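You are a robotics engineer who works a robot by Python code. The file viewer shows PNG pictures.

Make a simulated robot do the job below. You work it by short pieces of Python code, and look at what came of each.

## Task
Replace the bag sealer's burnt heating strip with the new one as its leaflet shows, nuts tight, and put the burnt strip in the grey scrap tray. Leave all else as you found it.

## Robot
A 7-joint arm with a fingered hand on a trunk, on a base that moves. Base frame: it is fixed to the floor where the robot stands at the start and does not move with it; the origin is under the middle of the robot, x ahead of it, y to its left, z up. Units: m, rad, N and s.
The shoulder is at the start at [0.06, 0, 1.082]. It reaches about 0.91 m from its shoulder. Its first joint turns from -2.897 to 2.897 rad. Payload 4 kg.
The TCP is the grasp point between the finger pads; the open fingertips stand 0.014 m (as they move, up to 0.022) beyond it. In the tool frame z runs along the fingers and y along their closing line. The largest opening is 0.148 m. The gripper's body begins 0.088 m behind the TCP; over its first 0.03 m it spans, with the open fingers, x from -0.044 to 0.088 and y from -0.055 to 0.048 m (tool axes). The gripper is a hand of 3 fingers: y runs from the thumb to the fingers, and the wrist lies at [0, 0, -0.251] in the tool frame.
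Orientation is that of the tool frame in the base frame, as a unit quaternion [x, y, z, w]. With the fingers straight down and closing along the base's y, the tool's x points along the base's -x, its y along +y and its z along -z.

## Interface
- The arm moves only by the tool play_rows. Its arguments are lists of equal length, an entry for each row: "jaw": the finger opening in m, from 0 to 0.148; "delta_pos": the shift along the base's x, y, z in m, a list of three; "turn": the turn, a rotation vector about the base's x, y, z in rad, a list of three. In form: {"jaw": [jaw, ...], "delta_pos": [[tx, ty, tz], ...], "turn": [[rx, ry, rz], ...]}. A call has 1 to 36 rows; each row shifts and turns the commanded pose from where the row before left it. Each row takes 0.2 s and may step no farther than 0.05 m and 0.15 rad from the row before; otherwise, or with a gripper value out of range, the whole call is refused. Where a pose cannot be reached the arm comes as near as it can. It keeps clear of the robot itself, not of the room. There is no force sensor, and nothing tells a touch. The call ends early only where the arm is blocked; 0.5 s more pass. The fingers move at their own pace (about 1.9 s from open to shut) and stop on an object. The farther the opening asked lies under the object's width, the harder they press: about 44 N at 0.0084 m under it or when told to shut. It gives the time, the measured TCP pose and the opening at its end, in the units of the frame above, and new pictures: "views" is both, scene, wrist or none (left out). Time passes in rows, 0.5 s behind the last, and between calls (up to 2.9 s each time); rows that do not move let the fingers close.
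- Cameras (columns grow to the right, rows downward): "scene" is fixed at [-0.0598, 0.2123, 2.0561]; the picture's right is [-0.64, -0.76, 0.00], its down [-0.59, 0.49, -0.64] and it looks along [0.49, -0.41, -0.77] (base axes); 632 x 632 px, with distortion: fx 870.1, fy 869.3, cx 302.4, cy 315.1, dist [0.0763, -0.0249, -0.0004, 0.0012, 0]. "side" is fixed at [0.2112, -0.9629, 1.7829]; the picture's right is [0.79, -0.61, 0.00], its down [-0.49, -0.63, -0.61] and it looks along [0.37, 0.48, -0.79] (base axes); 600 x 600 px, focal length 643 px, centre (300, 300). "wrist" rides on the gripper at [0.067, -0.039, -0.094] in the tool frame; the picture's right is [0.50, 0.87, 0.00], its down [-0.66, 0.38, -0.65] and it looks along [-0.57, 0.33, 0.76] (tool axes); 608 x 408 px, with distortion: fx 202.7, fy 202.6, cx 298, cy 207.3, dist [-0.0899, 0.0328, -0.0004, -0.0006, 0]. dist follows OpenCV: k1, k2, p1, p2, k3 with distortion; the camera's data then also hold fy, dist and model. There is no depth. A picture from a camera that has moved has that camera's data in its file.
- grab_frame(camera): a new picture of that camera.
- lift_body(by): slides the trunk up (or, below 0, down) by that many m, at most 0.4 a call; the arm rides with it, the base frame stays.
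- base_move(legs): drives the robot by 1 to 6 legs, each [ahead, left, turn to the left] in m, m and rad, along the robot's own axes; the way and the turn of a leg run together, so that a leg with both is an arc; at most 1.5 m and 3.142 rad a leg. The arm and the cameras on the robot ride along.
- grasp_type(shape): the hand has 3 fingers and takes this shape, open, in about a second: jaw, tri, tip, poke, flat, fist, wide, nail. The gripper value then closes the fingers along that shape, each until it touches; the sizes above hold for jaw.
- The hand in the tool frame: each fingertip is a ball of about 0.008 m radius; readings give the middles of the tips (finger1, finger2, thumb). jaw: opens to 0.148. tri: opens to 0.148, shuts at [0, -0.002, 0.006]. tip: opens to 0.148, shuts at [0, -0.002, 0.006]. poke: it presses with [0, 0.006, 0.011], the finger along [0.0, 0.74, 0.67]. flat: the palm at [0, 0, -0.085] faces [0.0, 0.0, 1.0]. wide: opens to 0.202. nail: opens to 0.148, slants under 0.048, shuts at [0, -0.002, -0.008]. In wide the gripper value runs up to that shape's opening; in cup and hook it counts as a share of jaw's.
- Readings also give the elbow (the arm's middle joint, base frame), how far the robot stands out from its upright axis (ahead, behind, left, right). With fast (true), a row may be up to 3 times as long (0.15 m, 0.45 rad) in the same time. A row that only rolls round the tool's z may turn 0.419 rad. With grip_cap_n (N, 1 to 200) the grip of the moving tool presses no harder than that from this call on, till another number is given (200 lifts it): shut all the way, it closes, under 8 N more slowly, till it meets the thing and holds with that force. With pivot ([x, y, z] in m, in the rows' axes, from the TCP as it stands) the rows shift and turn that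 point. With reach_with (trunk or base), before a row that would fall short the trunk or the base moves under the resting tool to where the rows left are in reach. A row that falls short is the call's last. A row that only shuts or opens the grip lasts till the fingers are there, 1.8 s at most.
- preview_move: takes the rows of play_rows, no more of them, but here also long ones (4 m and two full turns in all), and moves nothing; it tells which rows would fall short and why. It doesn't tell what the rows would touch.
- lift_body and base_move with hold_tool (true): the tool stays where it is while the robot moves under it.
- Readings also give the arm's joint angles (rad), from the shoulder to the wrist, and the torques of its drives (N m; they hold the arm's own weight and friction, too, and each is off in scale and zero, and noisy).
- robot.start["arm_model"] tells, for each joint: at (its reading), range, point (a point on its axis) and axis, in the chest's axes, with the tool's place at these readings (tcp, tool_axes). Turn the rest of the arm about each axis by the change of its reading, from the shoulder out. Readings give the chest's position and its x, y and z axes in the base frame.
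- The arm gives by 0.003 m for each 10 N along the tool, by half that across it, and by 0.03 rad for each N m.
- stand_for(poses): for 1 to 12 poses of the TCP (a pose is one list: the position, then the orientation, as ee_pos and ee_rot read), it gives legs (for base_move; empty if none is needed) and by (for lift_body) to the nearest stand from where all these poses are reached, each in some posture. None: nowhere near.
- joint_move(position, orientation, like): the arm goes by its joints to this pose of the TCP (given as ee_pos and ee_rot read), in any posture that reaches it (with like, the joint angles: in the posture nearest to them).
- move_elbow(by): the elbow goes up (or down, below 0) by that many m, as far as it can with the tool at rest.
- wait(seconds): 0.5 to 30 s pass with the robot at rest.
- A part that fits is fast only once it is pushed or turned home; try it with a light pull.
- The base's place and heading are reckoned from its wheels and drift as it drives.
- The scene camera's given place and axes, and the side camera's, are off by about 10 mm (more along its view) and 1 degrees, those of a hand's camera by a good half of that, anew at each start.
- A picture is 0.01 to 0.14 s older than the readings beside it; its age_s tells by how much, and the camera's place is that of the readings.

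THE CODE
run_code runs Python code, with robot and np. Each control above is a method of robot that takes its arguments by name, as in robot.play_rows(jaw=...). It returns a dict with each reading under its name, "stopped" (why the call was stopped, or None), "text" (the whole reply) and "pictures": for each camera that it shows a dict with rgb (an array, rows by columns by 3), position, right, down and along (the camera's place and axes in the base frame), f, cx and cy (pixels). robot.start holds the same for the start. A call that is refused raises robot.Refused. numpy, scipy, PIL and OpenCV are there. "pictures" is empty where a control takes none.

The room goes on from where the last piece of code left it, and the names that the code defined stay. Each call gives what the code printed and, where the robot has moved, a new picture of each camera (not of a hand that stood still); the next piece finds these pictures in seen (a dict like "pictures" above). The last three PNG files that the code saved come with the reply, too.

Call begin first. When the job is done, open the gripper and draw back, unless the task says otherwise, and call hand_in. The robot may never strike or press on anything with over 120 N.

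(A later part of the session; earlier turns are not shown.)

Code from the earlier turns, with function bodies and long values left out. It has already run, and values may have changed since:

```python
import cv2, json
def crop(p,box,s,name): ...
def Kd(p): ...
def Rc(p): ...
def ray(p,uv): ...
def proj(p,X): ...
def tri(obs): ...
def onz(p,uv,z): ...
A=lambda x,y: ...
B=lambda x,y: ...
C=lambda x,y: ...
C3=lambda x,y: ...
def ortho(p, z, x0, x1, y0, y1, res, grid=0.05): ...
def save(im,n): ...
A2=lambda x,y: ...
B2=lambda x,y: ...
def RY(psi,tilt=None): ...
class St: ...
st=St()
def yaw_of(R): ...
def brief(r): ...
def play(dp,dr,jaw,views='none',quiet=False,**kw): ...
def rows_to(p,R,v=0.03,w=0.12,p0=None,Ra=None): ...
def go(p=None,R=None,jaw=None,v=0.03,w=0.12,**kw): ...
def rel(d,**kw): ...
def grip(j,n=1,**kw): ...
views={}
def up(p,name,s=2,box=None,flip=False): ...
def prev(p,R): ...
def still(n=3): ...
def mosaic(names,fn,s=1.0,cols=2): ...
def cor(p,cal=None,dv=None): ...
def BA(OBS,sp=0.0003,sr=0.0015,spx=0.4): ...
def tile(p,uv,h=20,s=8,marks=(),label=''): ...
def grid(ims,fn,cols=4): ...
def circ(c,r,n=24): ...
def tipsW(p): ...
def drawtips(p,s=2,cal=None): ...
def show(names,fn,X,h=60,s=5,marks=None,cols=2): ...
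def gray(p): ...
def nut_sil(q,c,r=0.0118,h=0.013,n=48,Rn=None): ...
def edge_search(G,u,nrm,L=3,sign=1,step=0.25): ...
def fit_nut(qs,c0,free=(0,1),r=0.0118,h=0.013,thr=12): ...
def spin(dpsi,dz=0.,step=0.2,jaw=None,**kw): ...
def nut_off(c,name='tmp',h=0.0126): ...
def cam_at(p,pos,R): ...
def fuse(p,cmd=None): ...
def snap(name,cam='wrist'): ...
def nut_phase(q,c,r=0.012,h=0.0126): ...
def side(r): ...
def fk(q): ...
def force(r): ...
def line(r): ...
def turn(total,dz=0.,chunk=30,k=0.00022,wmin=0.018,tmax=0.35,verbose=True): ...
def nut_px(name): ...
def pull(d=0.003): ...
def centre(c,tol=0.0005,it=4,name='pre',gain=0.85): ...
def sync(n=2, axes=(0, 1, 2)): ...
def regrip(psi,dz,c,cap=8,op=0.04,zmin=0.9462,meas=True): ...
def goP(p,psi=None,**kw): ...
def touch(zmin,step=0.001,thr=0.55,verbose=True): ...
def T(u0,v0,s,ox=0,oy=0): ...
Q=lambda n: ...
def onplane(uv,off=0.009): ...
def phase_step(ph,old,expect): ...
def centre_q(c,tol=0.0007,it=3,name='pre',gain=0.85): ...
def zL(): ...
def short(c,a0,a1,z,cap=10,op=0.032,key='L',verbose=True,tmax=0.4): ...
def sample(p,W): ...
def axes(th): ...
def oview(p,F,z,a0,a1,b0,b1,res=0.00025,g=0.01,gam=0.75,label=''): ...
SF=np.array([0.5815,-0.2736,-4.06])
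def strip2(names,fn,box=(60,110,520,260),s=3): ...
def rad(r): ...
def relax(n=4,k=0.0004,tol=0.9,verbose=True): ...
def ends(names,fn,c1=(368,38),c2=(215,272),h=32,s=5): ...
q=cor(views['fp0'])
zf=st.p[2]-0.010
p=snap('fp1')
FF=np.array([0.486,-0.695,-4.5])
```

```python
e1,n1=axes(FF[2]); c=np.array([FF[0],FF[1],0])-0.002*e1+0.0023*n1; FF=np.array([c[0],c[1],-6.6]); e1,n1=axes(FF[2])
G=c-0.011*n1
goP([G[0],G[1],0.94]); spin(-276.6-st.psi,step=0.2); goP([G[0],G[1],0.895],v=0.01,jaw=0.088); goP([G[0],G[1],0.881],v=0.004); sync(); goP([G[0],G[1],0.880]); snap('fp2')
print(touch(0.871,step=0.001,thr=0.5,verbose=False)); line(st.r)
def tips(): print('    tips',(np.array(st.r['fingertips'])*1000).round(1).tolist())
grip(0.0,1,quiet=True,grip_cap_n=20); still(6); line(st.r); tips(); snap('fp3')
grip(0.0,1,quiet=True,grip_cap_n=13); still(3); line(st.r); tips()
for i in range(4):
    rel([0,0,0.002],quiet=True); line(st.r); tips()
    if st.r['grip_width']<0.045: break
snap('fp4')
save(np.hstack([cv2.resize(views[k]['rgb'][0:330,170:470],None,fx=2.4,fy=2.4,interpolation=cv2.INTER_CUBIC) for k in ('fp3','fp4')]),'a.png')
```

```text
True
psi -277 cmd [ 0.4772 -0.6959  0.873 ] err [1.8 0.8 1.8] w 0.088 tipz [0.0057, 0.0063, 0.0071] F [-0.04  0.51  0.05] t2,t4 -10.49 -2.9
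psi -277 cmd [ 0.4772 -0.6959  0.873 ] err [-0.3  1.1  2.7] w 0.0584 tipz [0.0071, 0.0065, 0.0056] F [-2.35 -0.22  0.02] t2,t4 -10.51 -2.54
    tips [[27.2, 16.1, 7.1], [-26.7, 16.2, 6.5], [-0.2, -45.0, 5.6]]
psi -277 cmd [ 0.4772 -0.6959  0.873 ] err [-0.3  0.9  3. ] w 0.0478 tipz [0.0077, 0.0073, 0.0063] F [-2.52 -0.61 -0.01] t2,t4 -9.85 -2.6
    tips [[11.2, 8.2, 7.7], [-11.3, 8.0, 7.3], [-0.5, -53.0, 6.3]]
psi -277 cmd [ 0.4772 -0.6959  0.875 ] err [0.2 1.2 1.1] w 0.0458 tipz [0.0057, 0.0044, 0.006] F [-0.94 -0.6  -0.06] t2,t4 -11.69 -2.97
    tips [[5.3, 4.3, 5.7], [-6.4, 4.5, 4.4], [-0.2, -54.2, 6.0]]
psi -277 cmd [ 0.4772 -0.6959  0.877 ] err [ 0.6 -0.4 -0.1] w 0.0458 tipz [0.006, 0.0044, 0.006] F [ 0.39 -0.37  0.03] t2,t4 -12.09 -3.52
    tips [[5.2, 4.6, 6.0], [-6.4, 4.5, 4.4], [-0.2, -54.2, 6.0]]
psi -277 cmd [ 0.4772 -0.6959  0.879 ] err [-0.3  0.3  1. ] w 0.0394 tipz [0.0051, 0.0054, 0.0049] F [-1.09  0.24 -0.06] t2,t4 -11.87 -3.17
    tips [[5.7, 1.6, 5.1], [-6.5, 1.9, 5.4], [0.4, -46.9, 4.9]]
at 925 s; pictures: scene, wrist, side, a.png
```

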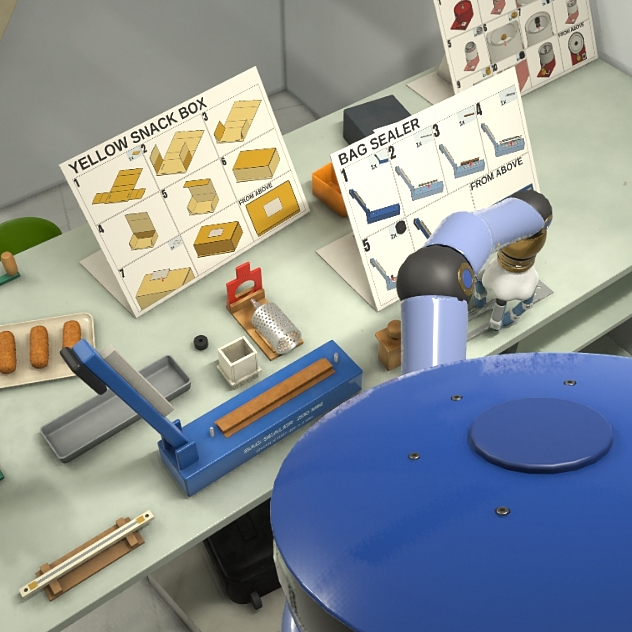

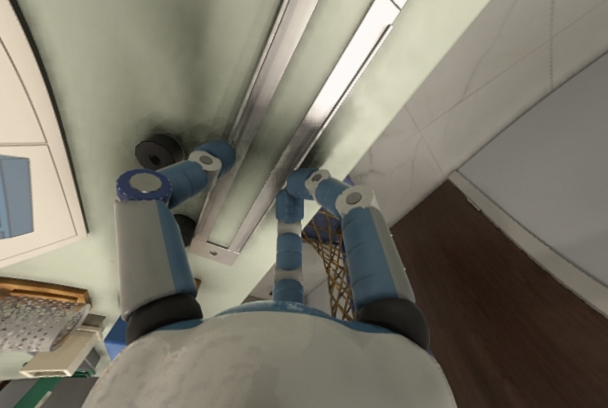

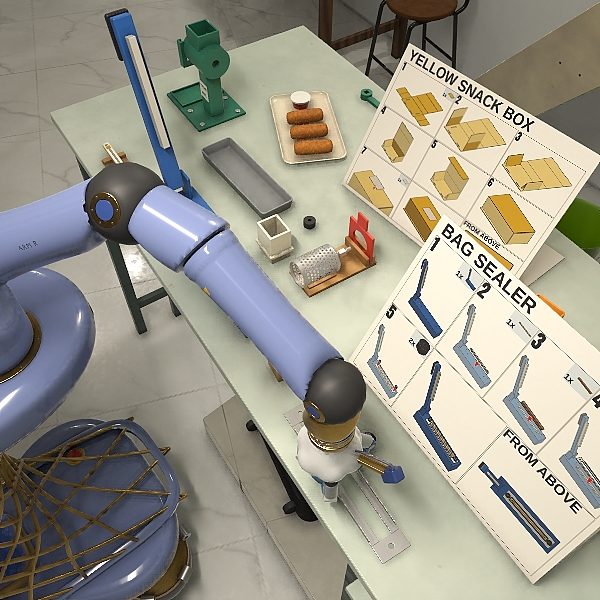

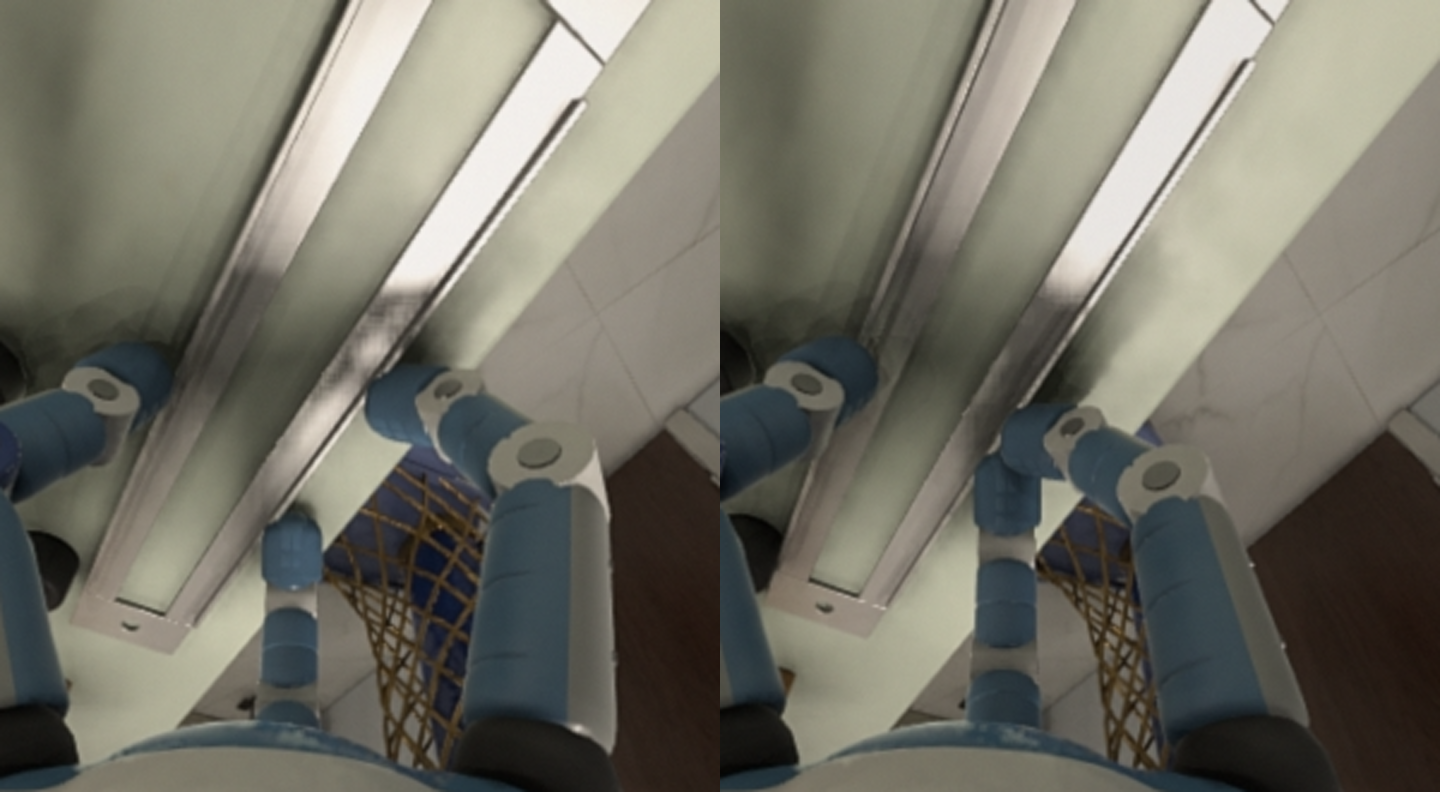

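```python
play([np.array([0,0,0.006]),np.array([0,0,0.006])],[np.zeros(3)]*2,[0.0,0.06],quiet=True,grip_cap_n=10); goP([st.p[0],st.p[1],0.925],v=0.01,jaw=0.11); grip(0.11,1,quiet=True); sync(); snap('fv3')
goP([0.50,-0.66,0.93],-214); sync(); snap('fv4')
save(np.vstack([oview(cor(views[k]),FF,0.862,-0.15,0.15,-0.05,0.09,0.00026,label=k) for k in ('fv0','fv3','fv4')]),'a.png')
```

```text
at 932 s; pictures: scene, wrist, side, a.png
```

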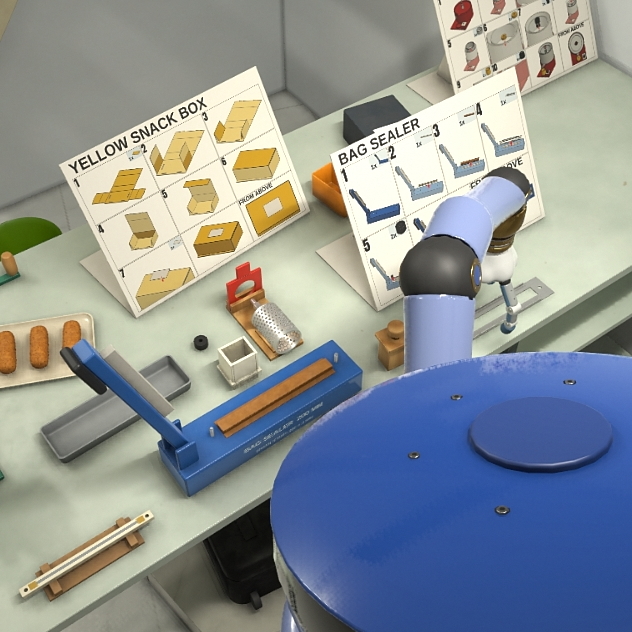

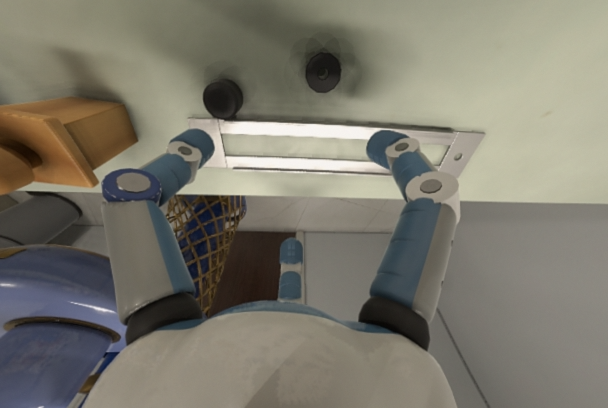

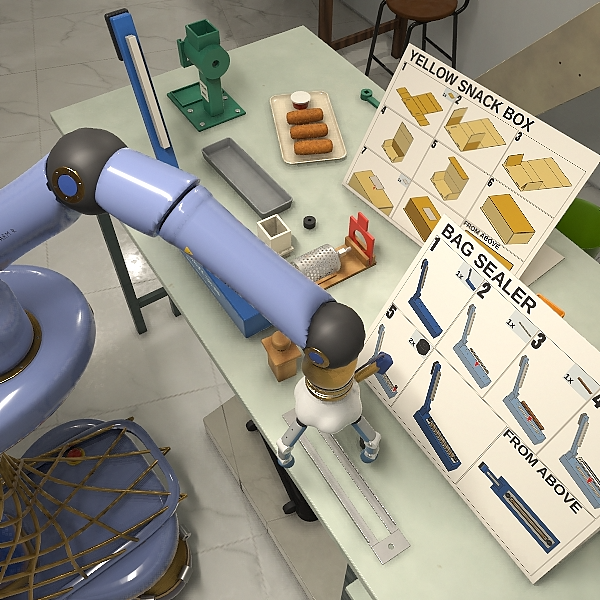

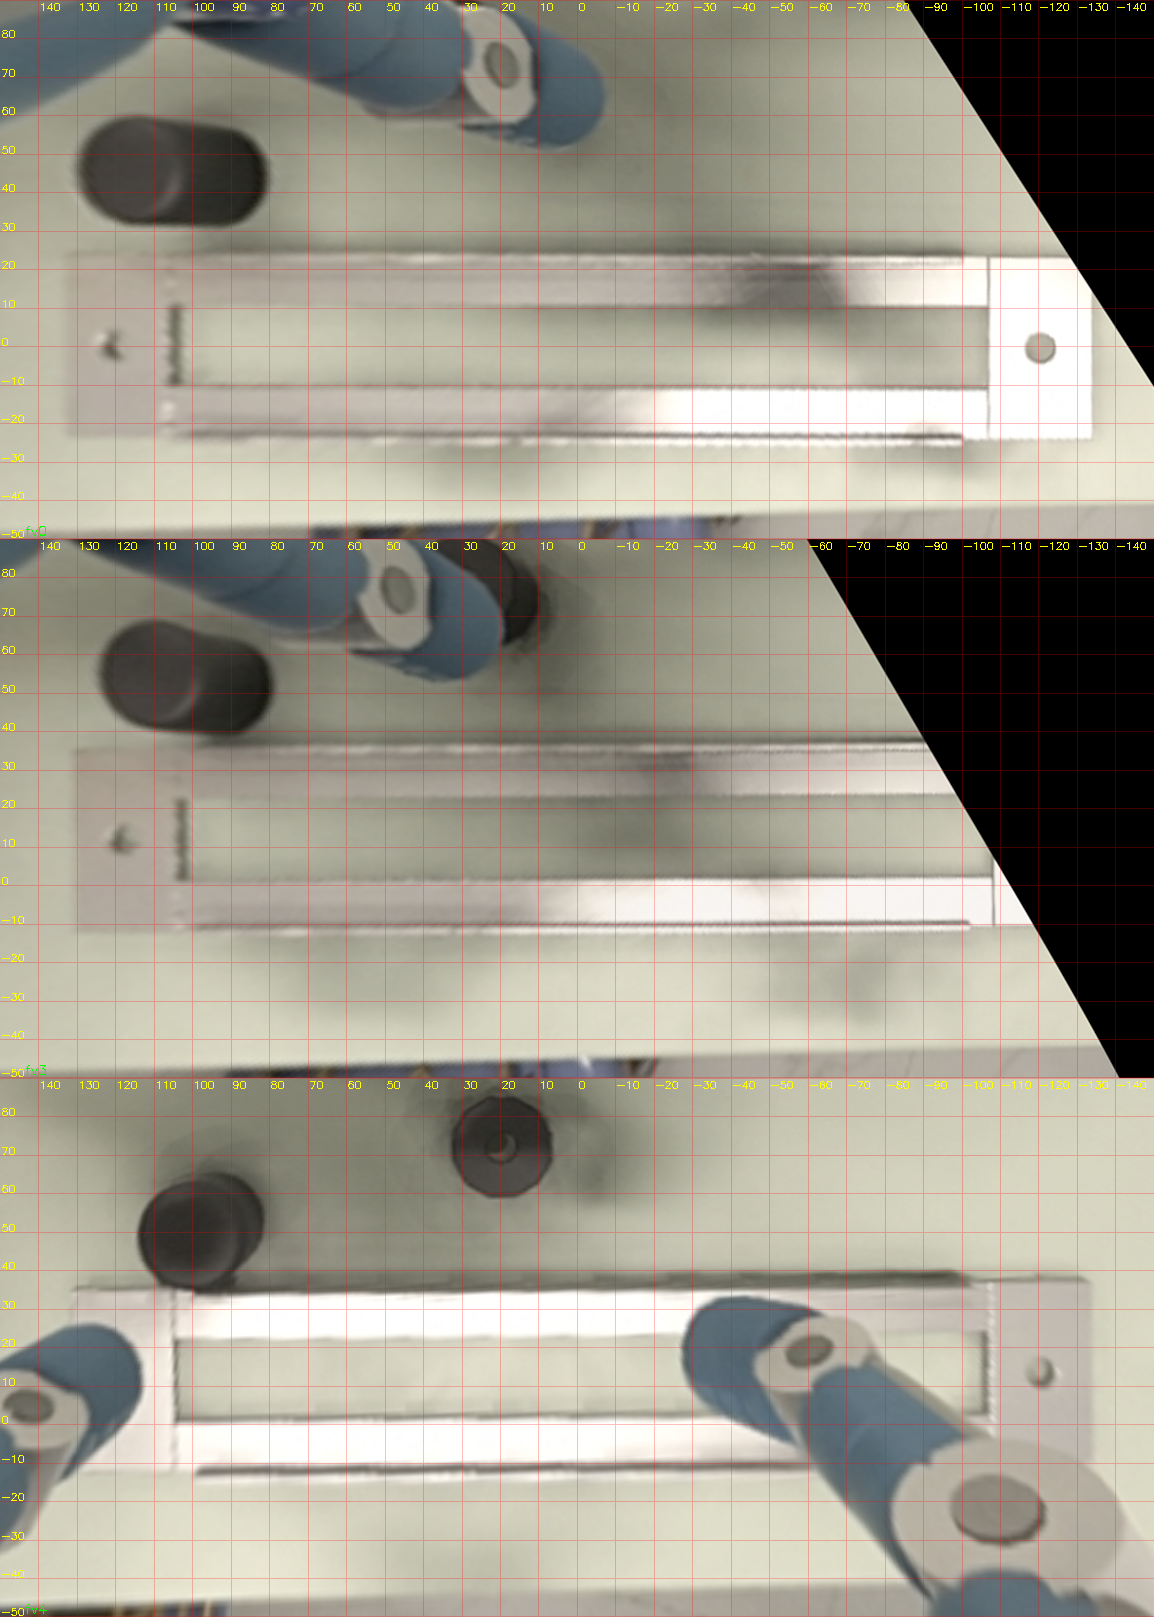

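```python
FF=np.array([*(np.array([FF[0],FF[1],0])-0.0005*e1+0.013*n1)[:2],-6.2])
goP([0.50,-0.62,1.0]); goP([0.55,-0.33,0.985],-214,jaw=0.148); sync(); snap('k1')
goP([0.585,-0.37,0.975],-124); sync(); snap('k2')
goP([0.585,-0.30,0.975],-34); sync(); snap('k3')
go([0.55,-0.35,0.975],RY(-34,[0,-30,0]),quiet=True); sync(); snap('k4'); go([0.57,-0.35,0.985],RY(-34),quiet=True)
goP([0.575,-0.385,0.975],26); sync(); snap('k5')
go([0.57,-0.385,0.975],RY(26,[30,0,0]),quiet=True); sync(); snap('k6'); go([0.57,-0.36,0.99],RY(26),quiet=True)
mosaic(['k3','k4'],'a.png',2,1); mosaic(['k5','k6'],'b.png',2,1)
save(np.vstack([oview(cor(views[k]),SF,0.923,-0.15,0.15,-0.045,0.045,0.00024,label=k) for k in ('k1','k2','k3')]),'c.png')
```

```text
at 954 s; pictures: scene, wrist, side, a.png, b.png, c.png
```

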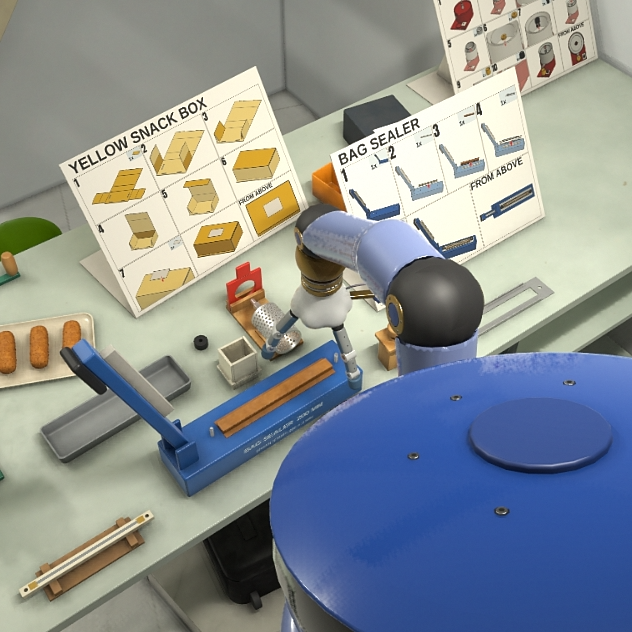

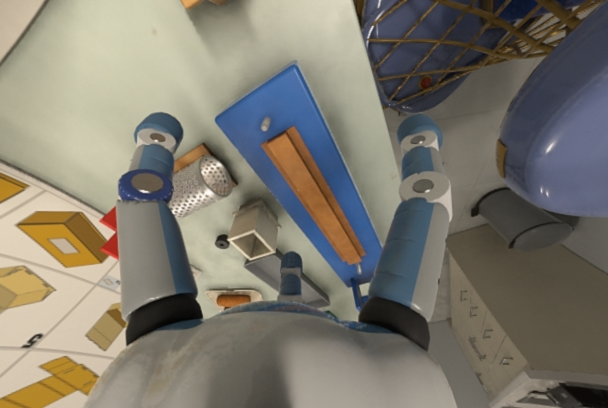

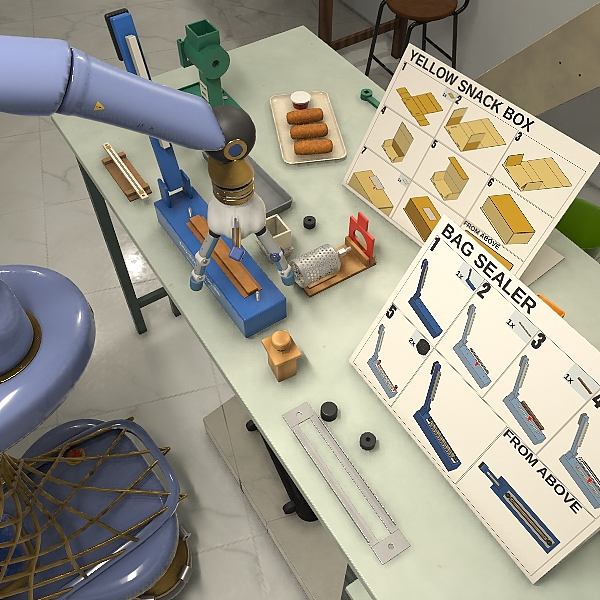

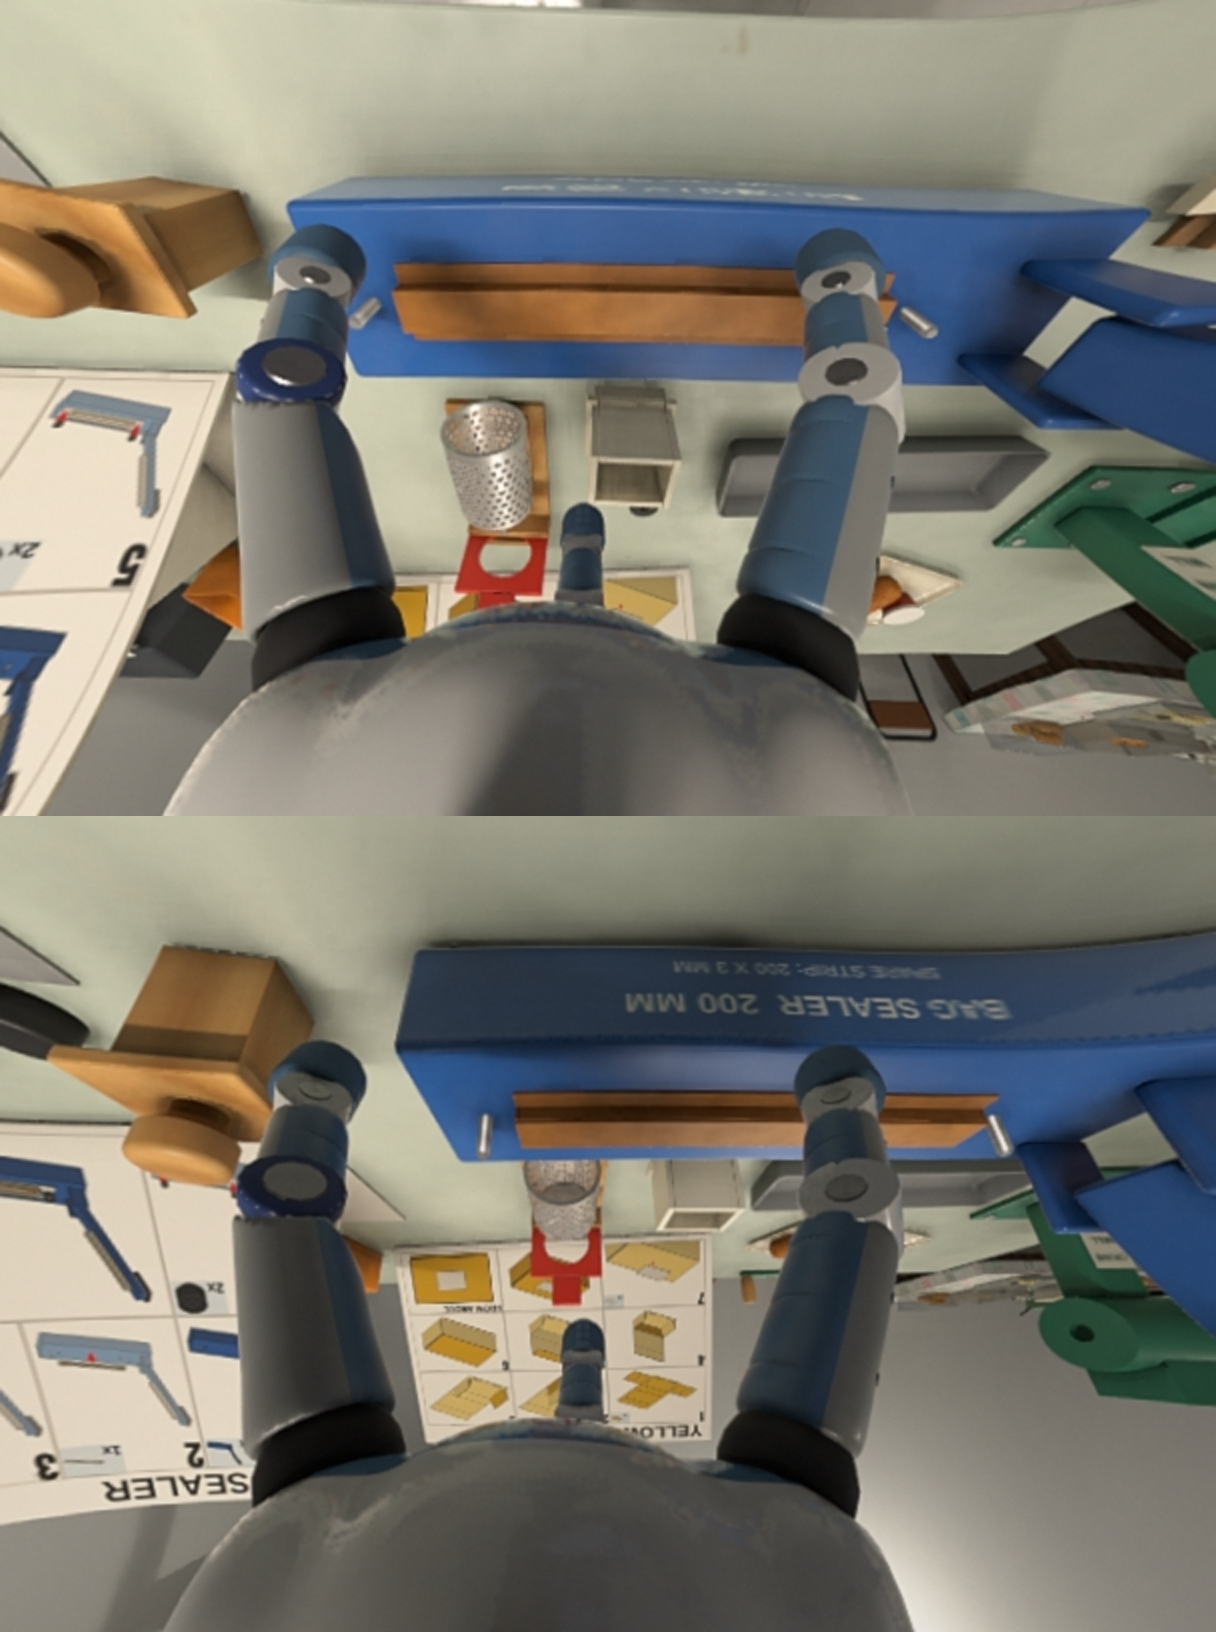

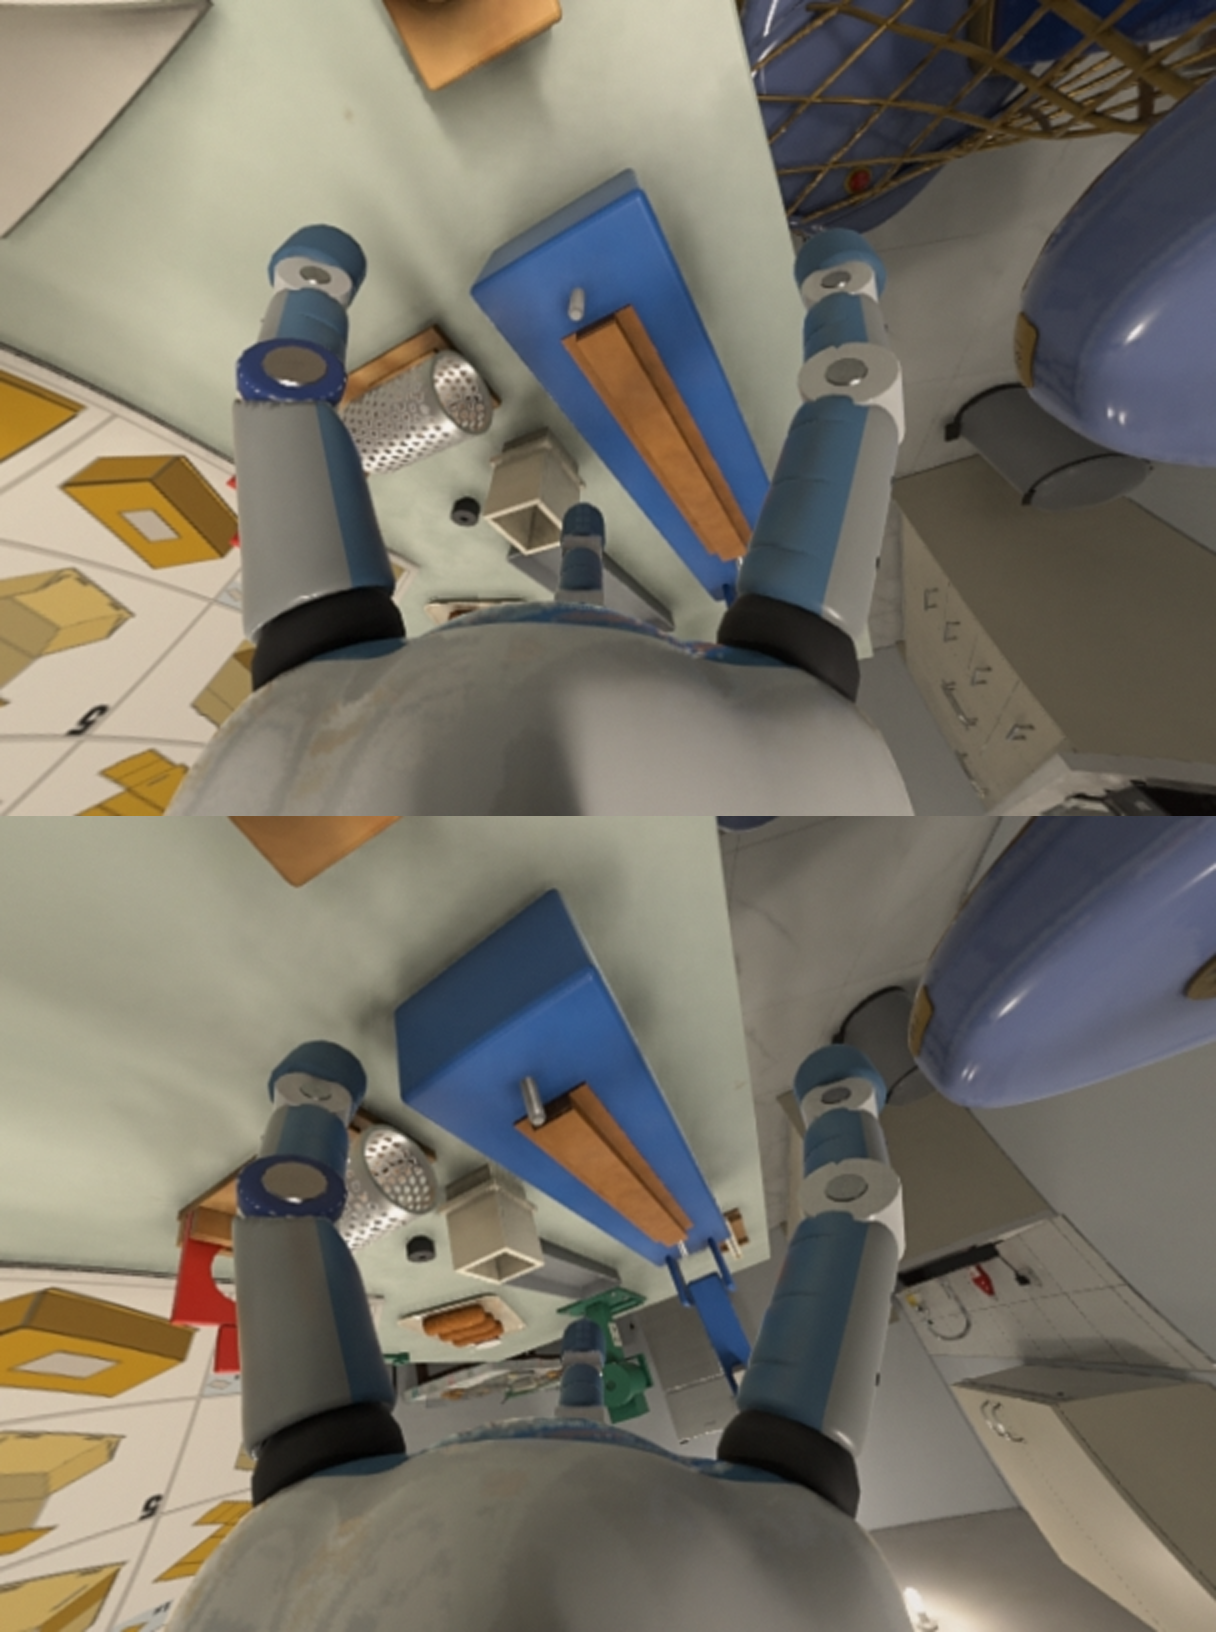

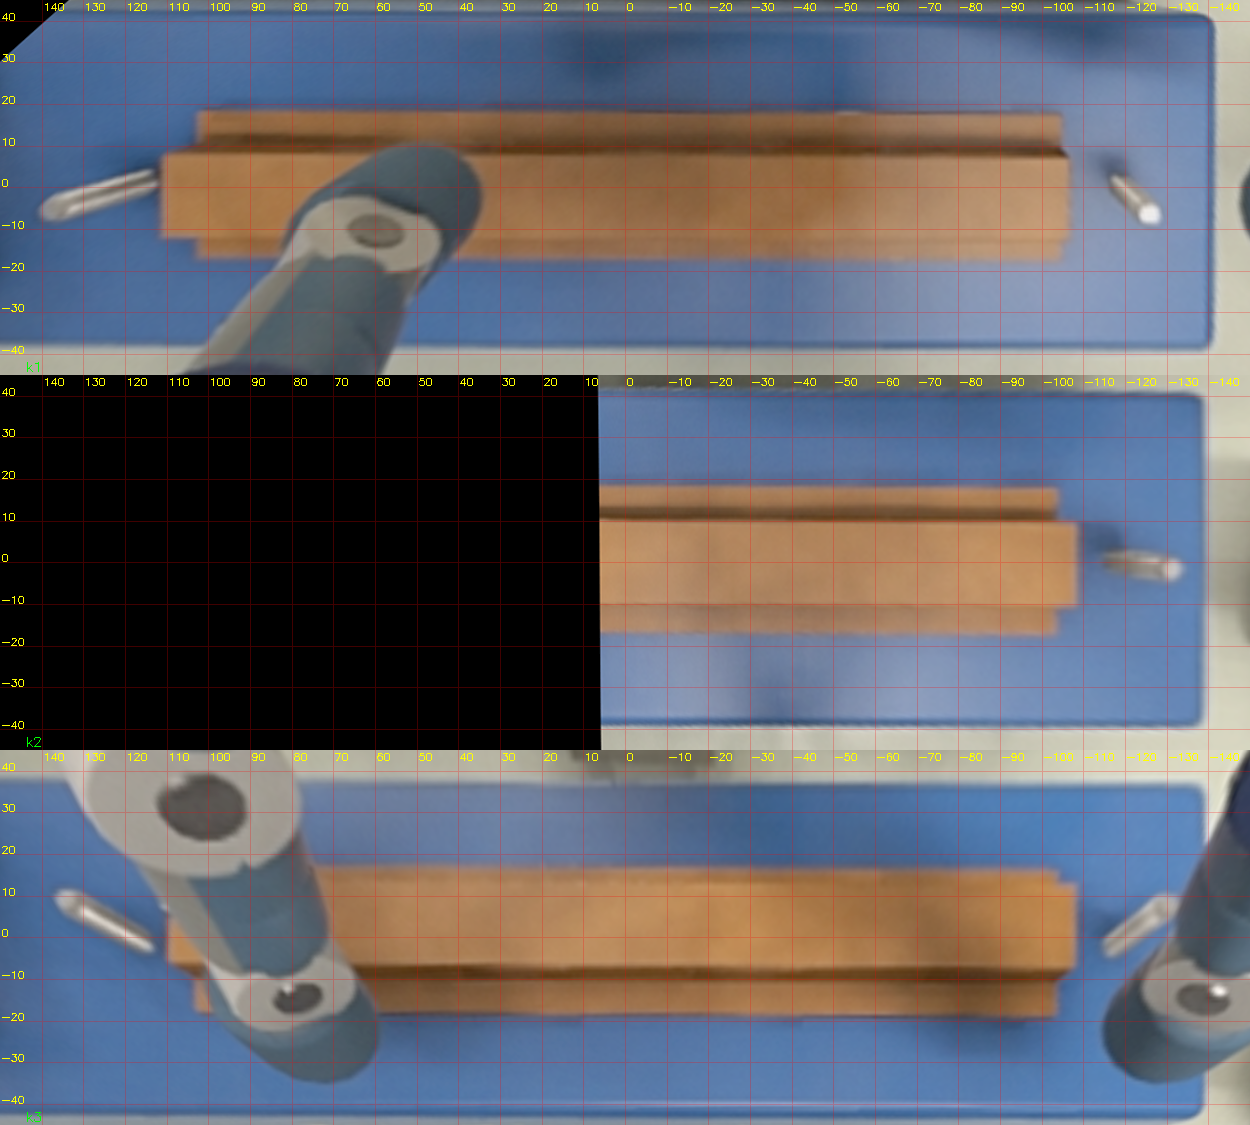

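```python
def SP(a,b,z,F=None):
    F=SF if F is None else F; e_,n_=axes(F[2]); return np.array([F[0],F[1],z])+a*e_+b*n_
M=np.array([SP(-0.1055,b,z) for b,z in [(-0.0175,0.918),(0.0175,0.918),(-0.0175,0.9225),(0.0175,0.9225),(-0.01,0.9295),(0.01,0.9295)]]+[SP(-0.12,0,0.918),SP(-0.12,0,0.94)])
show(['k6','k4'],'a.png',SP(-0.105,0,0.925),28,12,M)
```

```text
at 954 s; pictures: a.png
```

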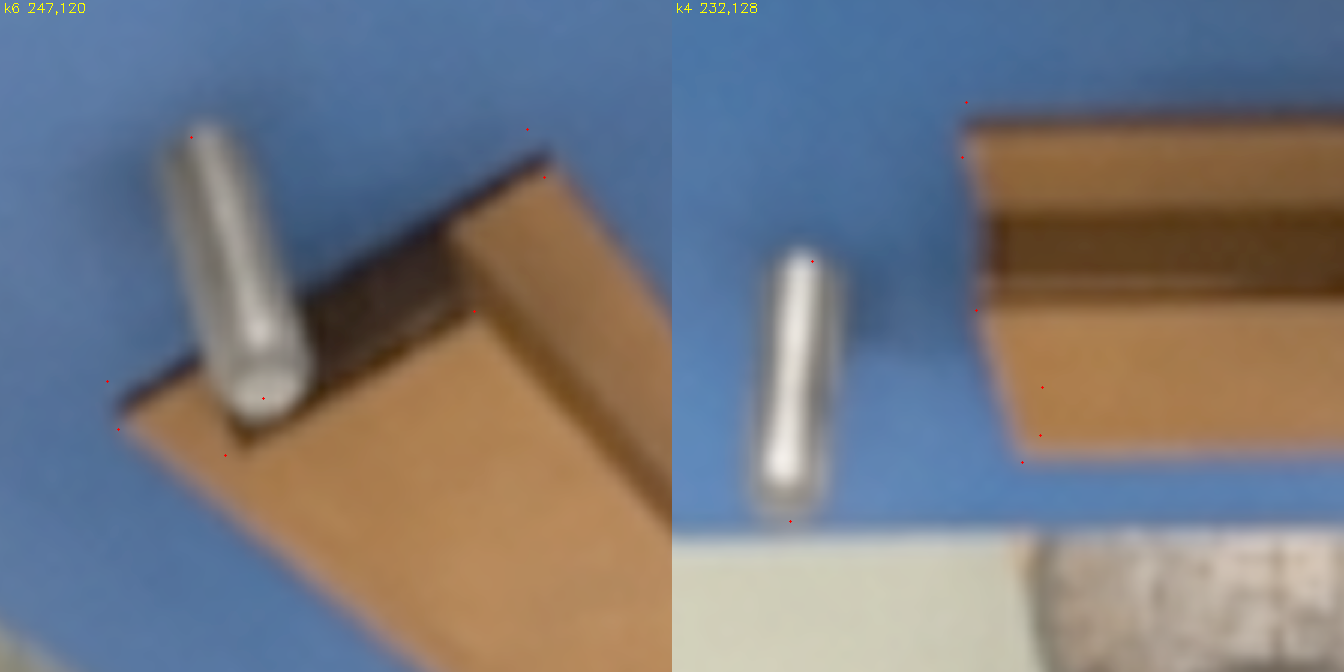

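```python
G=SP(-0.012,0.0003-0.0082,0)
goP([G[0],G[1]-0.02,1.0]); spin(-274.06-st.psi,step=0.2)
r=robot.grasp_type(shape='nail'); st.r=r; st.jaw=0.148; grip(0.046,1,quiet=True,grip_cap_n=5); still(2); tips()
goP([G[0],G[1],0.95],v=0.01); sync(); goP([G[0],G[1],0.936],v=0.005); sync(); goP([G[0],G[1],0.931],v=0.005); line(st.r); snap('cg0')
print(touch(0.918,step=0.001,thr=0.4)); tips(); p=snap('cg1'); up(p,'a.png',2)
save(oview(cor(p),SF,0.925,-0.15,0.15,-0.06,0.06,0.00022),'b.png')
```

```text
tips [[26.1, 15.0, -9.3], [-26.6, 16.4, -7.8], [0.1, -31.3, -7.7]]
psi -274 cmd [ 0.5728 -0.285   0.931 ] err [-0.4  1.2 -1.3] w 0.048 tipz [-0.0093, -0.0076, -0.0077] F [-0.24 -0.07 -0.04] t2,t4 -8.02 -3.72
psi -274 cmd [ 0.5728 -0.285   0.93  ] err [-0.4  1.3 -0.2] w 0.048 tipz [-0.0093, -0.0076, -0.0077] F [-0.15  0.14 -0.01] t2,t4 -8.14 -3.78
psi -274 cmd [ 0.5728 -0.285   0.929 ] err [ 0.2 -0.4  1.1] w 0.048 tipz [-0.0093, -0.0076, -0.0077] F [0.36 0.56 0.07] t2,t4 -8.06 -3.99
psi -274 cmd [ 0.5728 -0.285   0.928 ] err [0.7 1.8 0.4] w 0.048 tipz [-0.0093, -0.0076, -0.0077] F [-0.36  0.05 -0.01] t2,t4 -7.7 -3.54
psi -274 cmd [ 0.5728 -0.285   0.927 ] err [0.7 1.8 1.3] w 0.048 tipz [-0.0093, -0.0076, -0.0077] F [-0.43 -0.03 -0.02] t2,t4 -7.84 -3.56
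psi -274 cmd [ 0.5728 -0.285   0.926 ] err [ 0.4  1.5 -0.2] w 0.048 tipz [-0.0093, -0.0076, -0.0077] F [-0.46  0.02 -0.04] t2,t4 -7.79 -3.68
psi -274 cmd [ 0.5728 -0.285   0.925 ] err [ 0.8  0.7 -0.2] w 0.048 tipz [-0.0093, -0.0076, -0.0077] F [-0.45  0.13 -0.  ] t2,t4 -7.82 -3.56
psi -274 cmd [ 0.5728 -0.285   0.924 ] err [1.4 0.5 0.8] w 0.048 tipz [-0.0093, -0.0076, -0.0077] F [-0.15 -0.25 -0.03] t2,t4 -7.74 -3.91
psi -274 cmd [ 0.5728 -0.285   0.923 ] err [1.4 0.6 1.7] w 0.048 tipz [-0.0093, -0.0076, -0.0077] F [-0.68 -0.21 -0.03] t2,t4 -7.65 -3.79
psi -274 cmd [ 0.5728 -0.285   0.922 ] err [0.7 1.3 1.8] w 0.048 tipz [-0.0093, -0.0076, -0.0077] F [-0.44  0.06 -0.  ] t2,t4 -7.82 -3.67
psi -274 cmd [ 0.5728 -0.285   0.921 ] err [1.1 1.1 1.2] w 0.048 tipz [-0.0093, -0.0076, -0.0077] F [-0.37  0.03 -0.  ] t2,t4 -7.89 -3.57
psi -274 cmd [ 0.5728 -0.285   0.92  ] err [0.9 1.2 1.7] w 0.0479 tipz [-0.0093, -0.009, -0.0077] F [-0.19  0.05 -0.02] t2,t4 -7.6 -3.53
psi -274 cmd [ 0.5728 -0.285   0.919 ] err [0.8 1.4 2.8] w 0.0477 tipz [-0.0092, -0.009, -0.0077] F [-0.09  0.98  0.06] t2,t4 -6.54 -3.0
True
    tips [[26.7, 15.5, -9.2], [-26.8, 15.4, -9.0], [0.1, -31.3, -7.7]]
at 976 s; pictures: scene, wrist, side, a.png, b.png
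```

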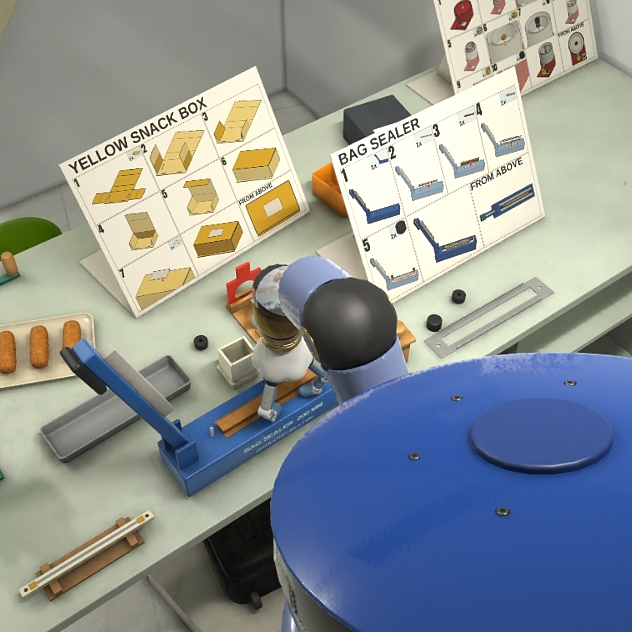

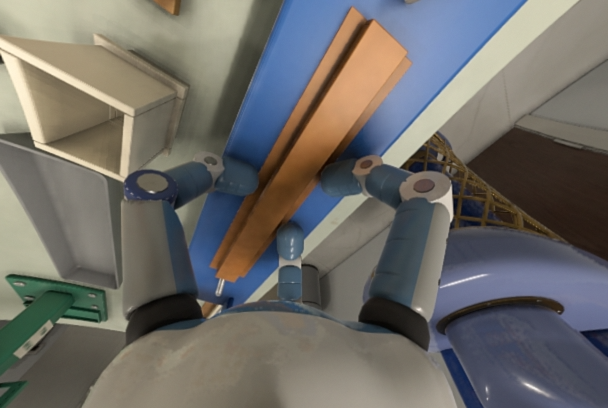

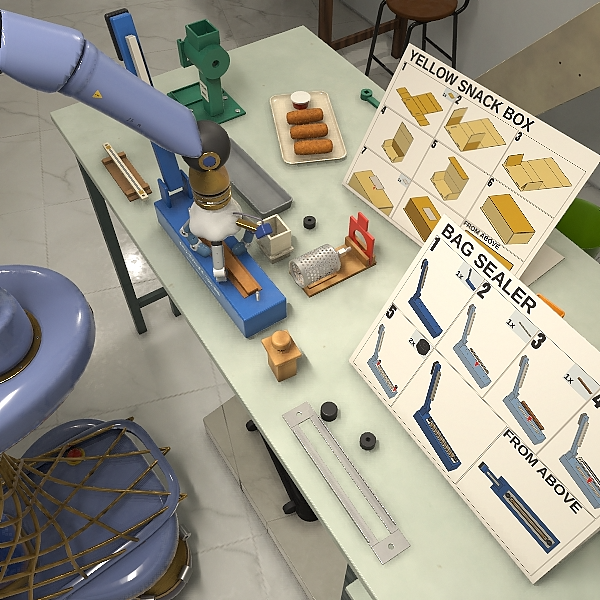

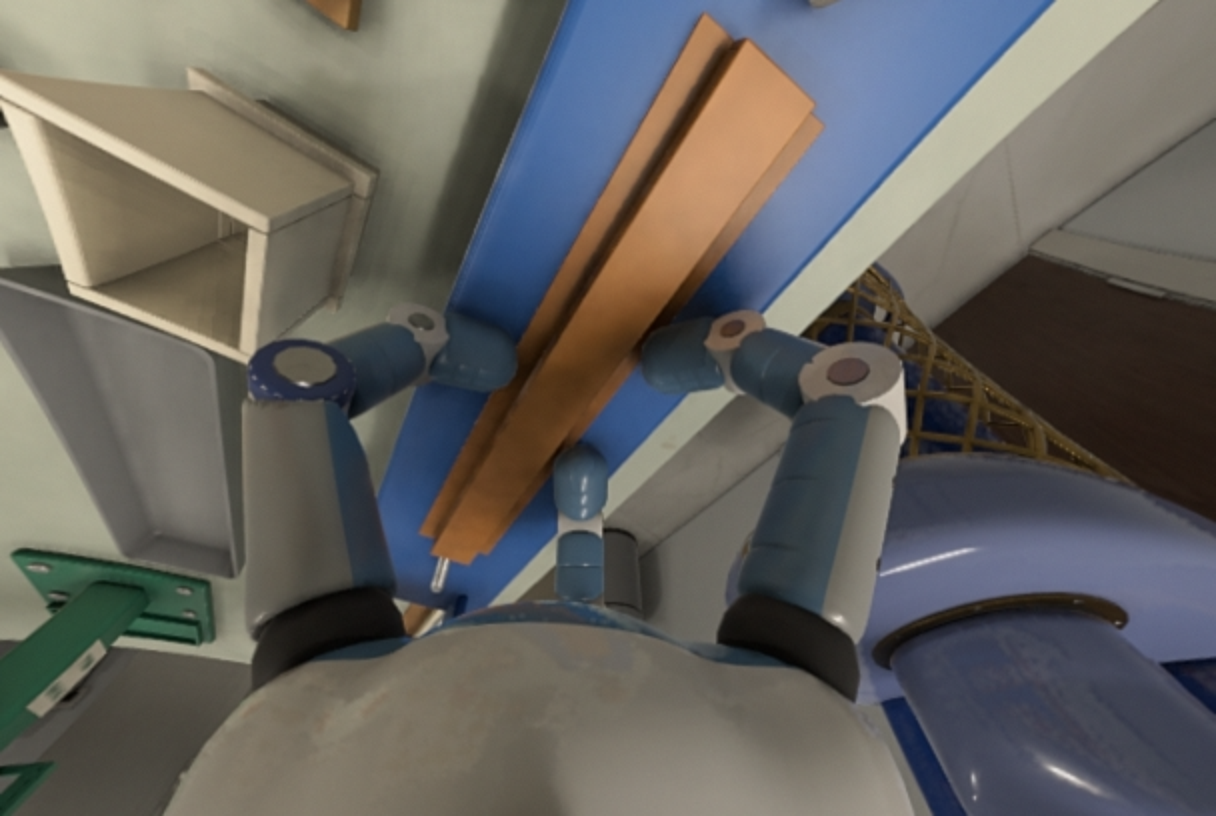

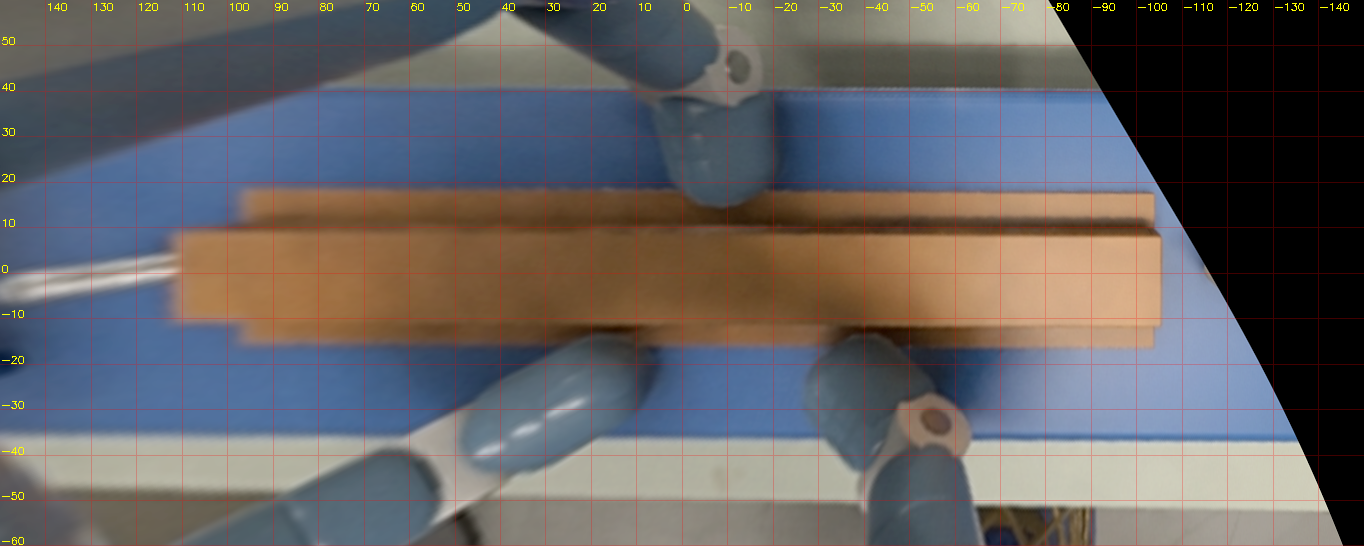

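```python
rel([0,0,0.0012],quiet=True)
grip(0.0,1,quiet=True,grip_cap_n=5); still(3); line(st.r); tips(); snap('cg2')
for i in range(3):
    rel([0,0,0.002],quiet=True); line(st.r); tips()
snap('cg3')
def pair(ks,fn,box=(170,0,470,330),s=2.4):
    save(np.hstack([cv2.resize(views[k]['rgb'][box[1]:box[3],box[0]:box[2]],None,fx=s,fy=s,interpolation=cv2.INTER_CUBIC) for k in ks]),fn)
pair(('cg2','cg3'),'a.png')
```

```text
psi -274 cmd [ 0.5728 -0.285   0.9202] err [-0.6 -0.5  2.3] w 0.0329 tipz [-0.0082, -0.0082, -0.007] F [-3.51 -2.19 -0.  ] t2,t4 -7.23 -3.57
    tips [[9.4, 7.4, -8.2], [-18.2, 9.5, -8.2], [0.3, -31.7, -7.0]]
psi -274 cmd [ 0.5728 -0.285   0.9222] err [-1.8  0.2  0.9] w 0.0308 tipz [-0.0087, -0.0095, -0.0081] F [-3.66 -1.22 -0.06] t2,t4 -8.09 -4.77
    tips [[6.5, 5.6, -8.7], [-13.8, 9.0, -9.5], [0.0, -28.9, -8.1]]
psi -274 cmd [ 0.5728 -0.285   0.9242] err [-0.6  1.5  0.4] w 0.0309 tipz [-0.0084, -0.01, -0.0077] F [-3.32  0.04  0.01] t2,t4 -8.64 -5.17
    tips [[5.2, 6.3, -8.4], [-12.9, 7.8, -10.0], [0.1, -27.8, -7.7]]
psi -274 cmd [ 0.5728 -0.285   0.9262] err [-1.   0.3  0.3] w 0.0303 tipz [-0.0092, -0.0099, -0.0077] F [-3.38 -0.2  -0.04] t2,t4 -8.17 -4.93
    tips [[3.9, 5.0, -9.2], [-13.3, 7.3, -9.9], [0.1, -27.8, -7.7]]
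at 980 s; pictures: scene, wrist, side, a.png
```

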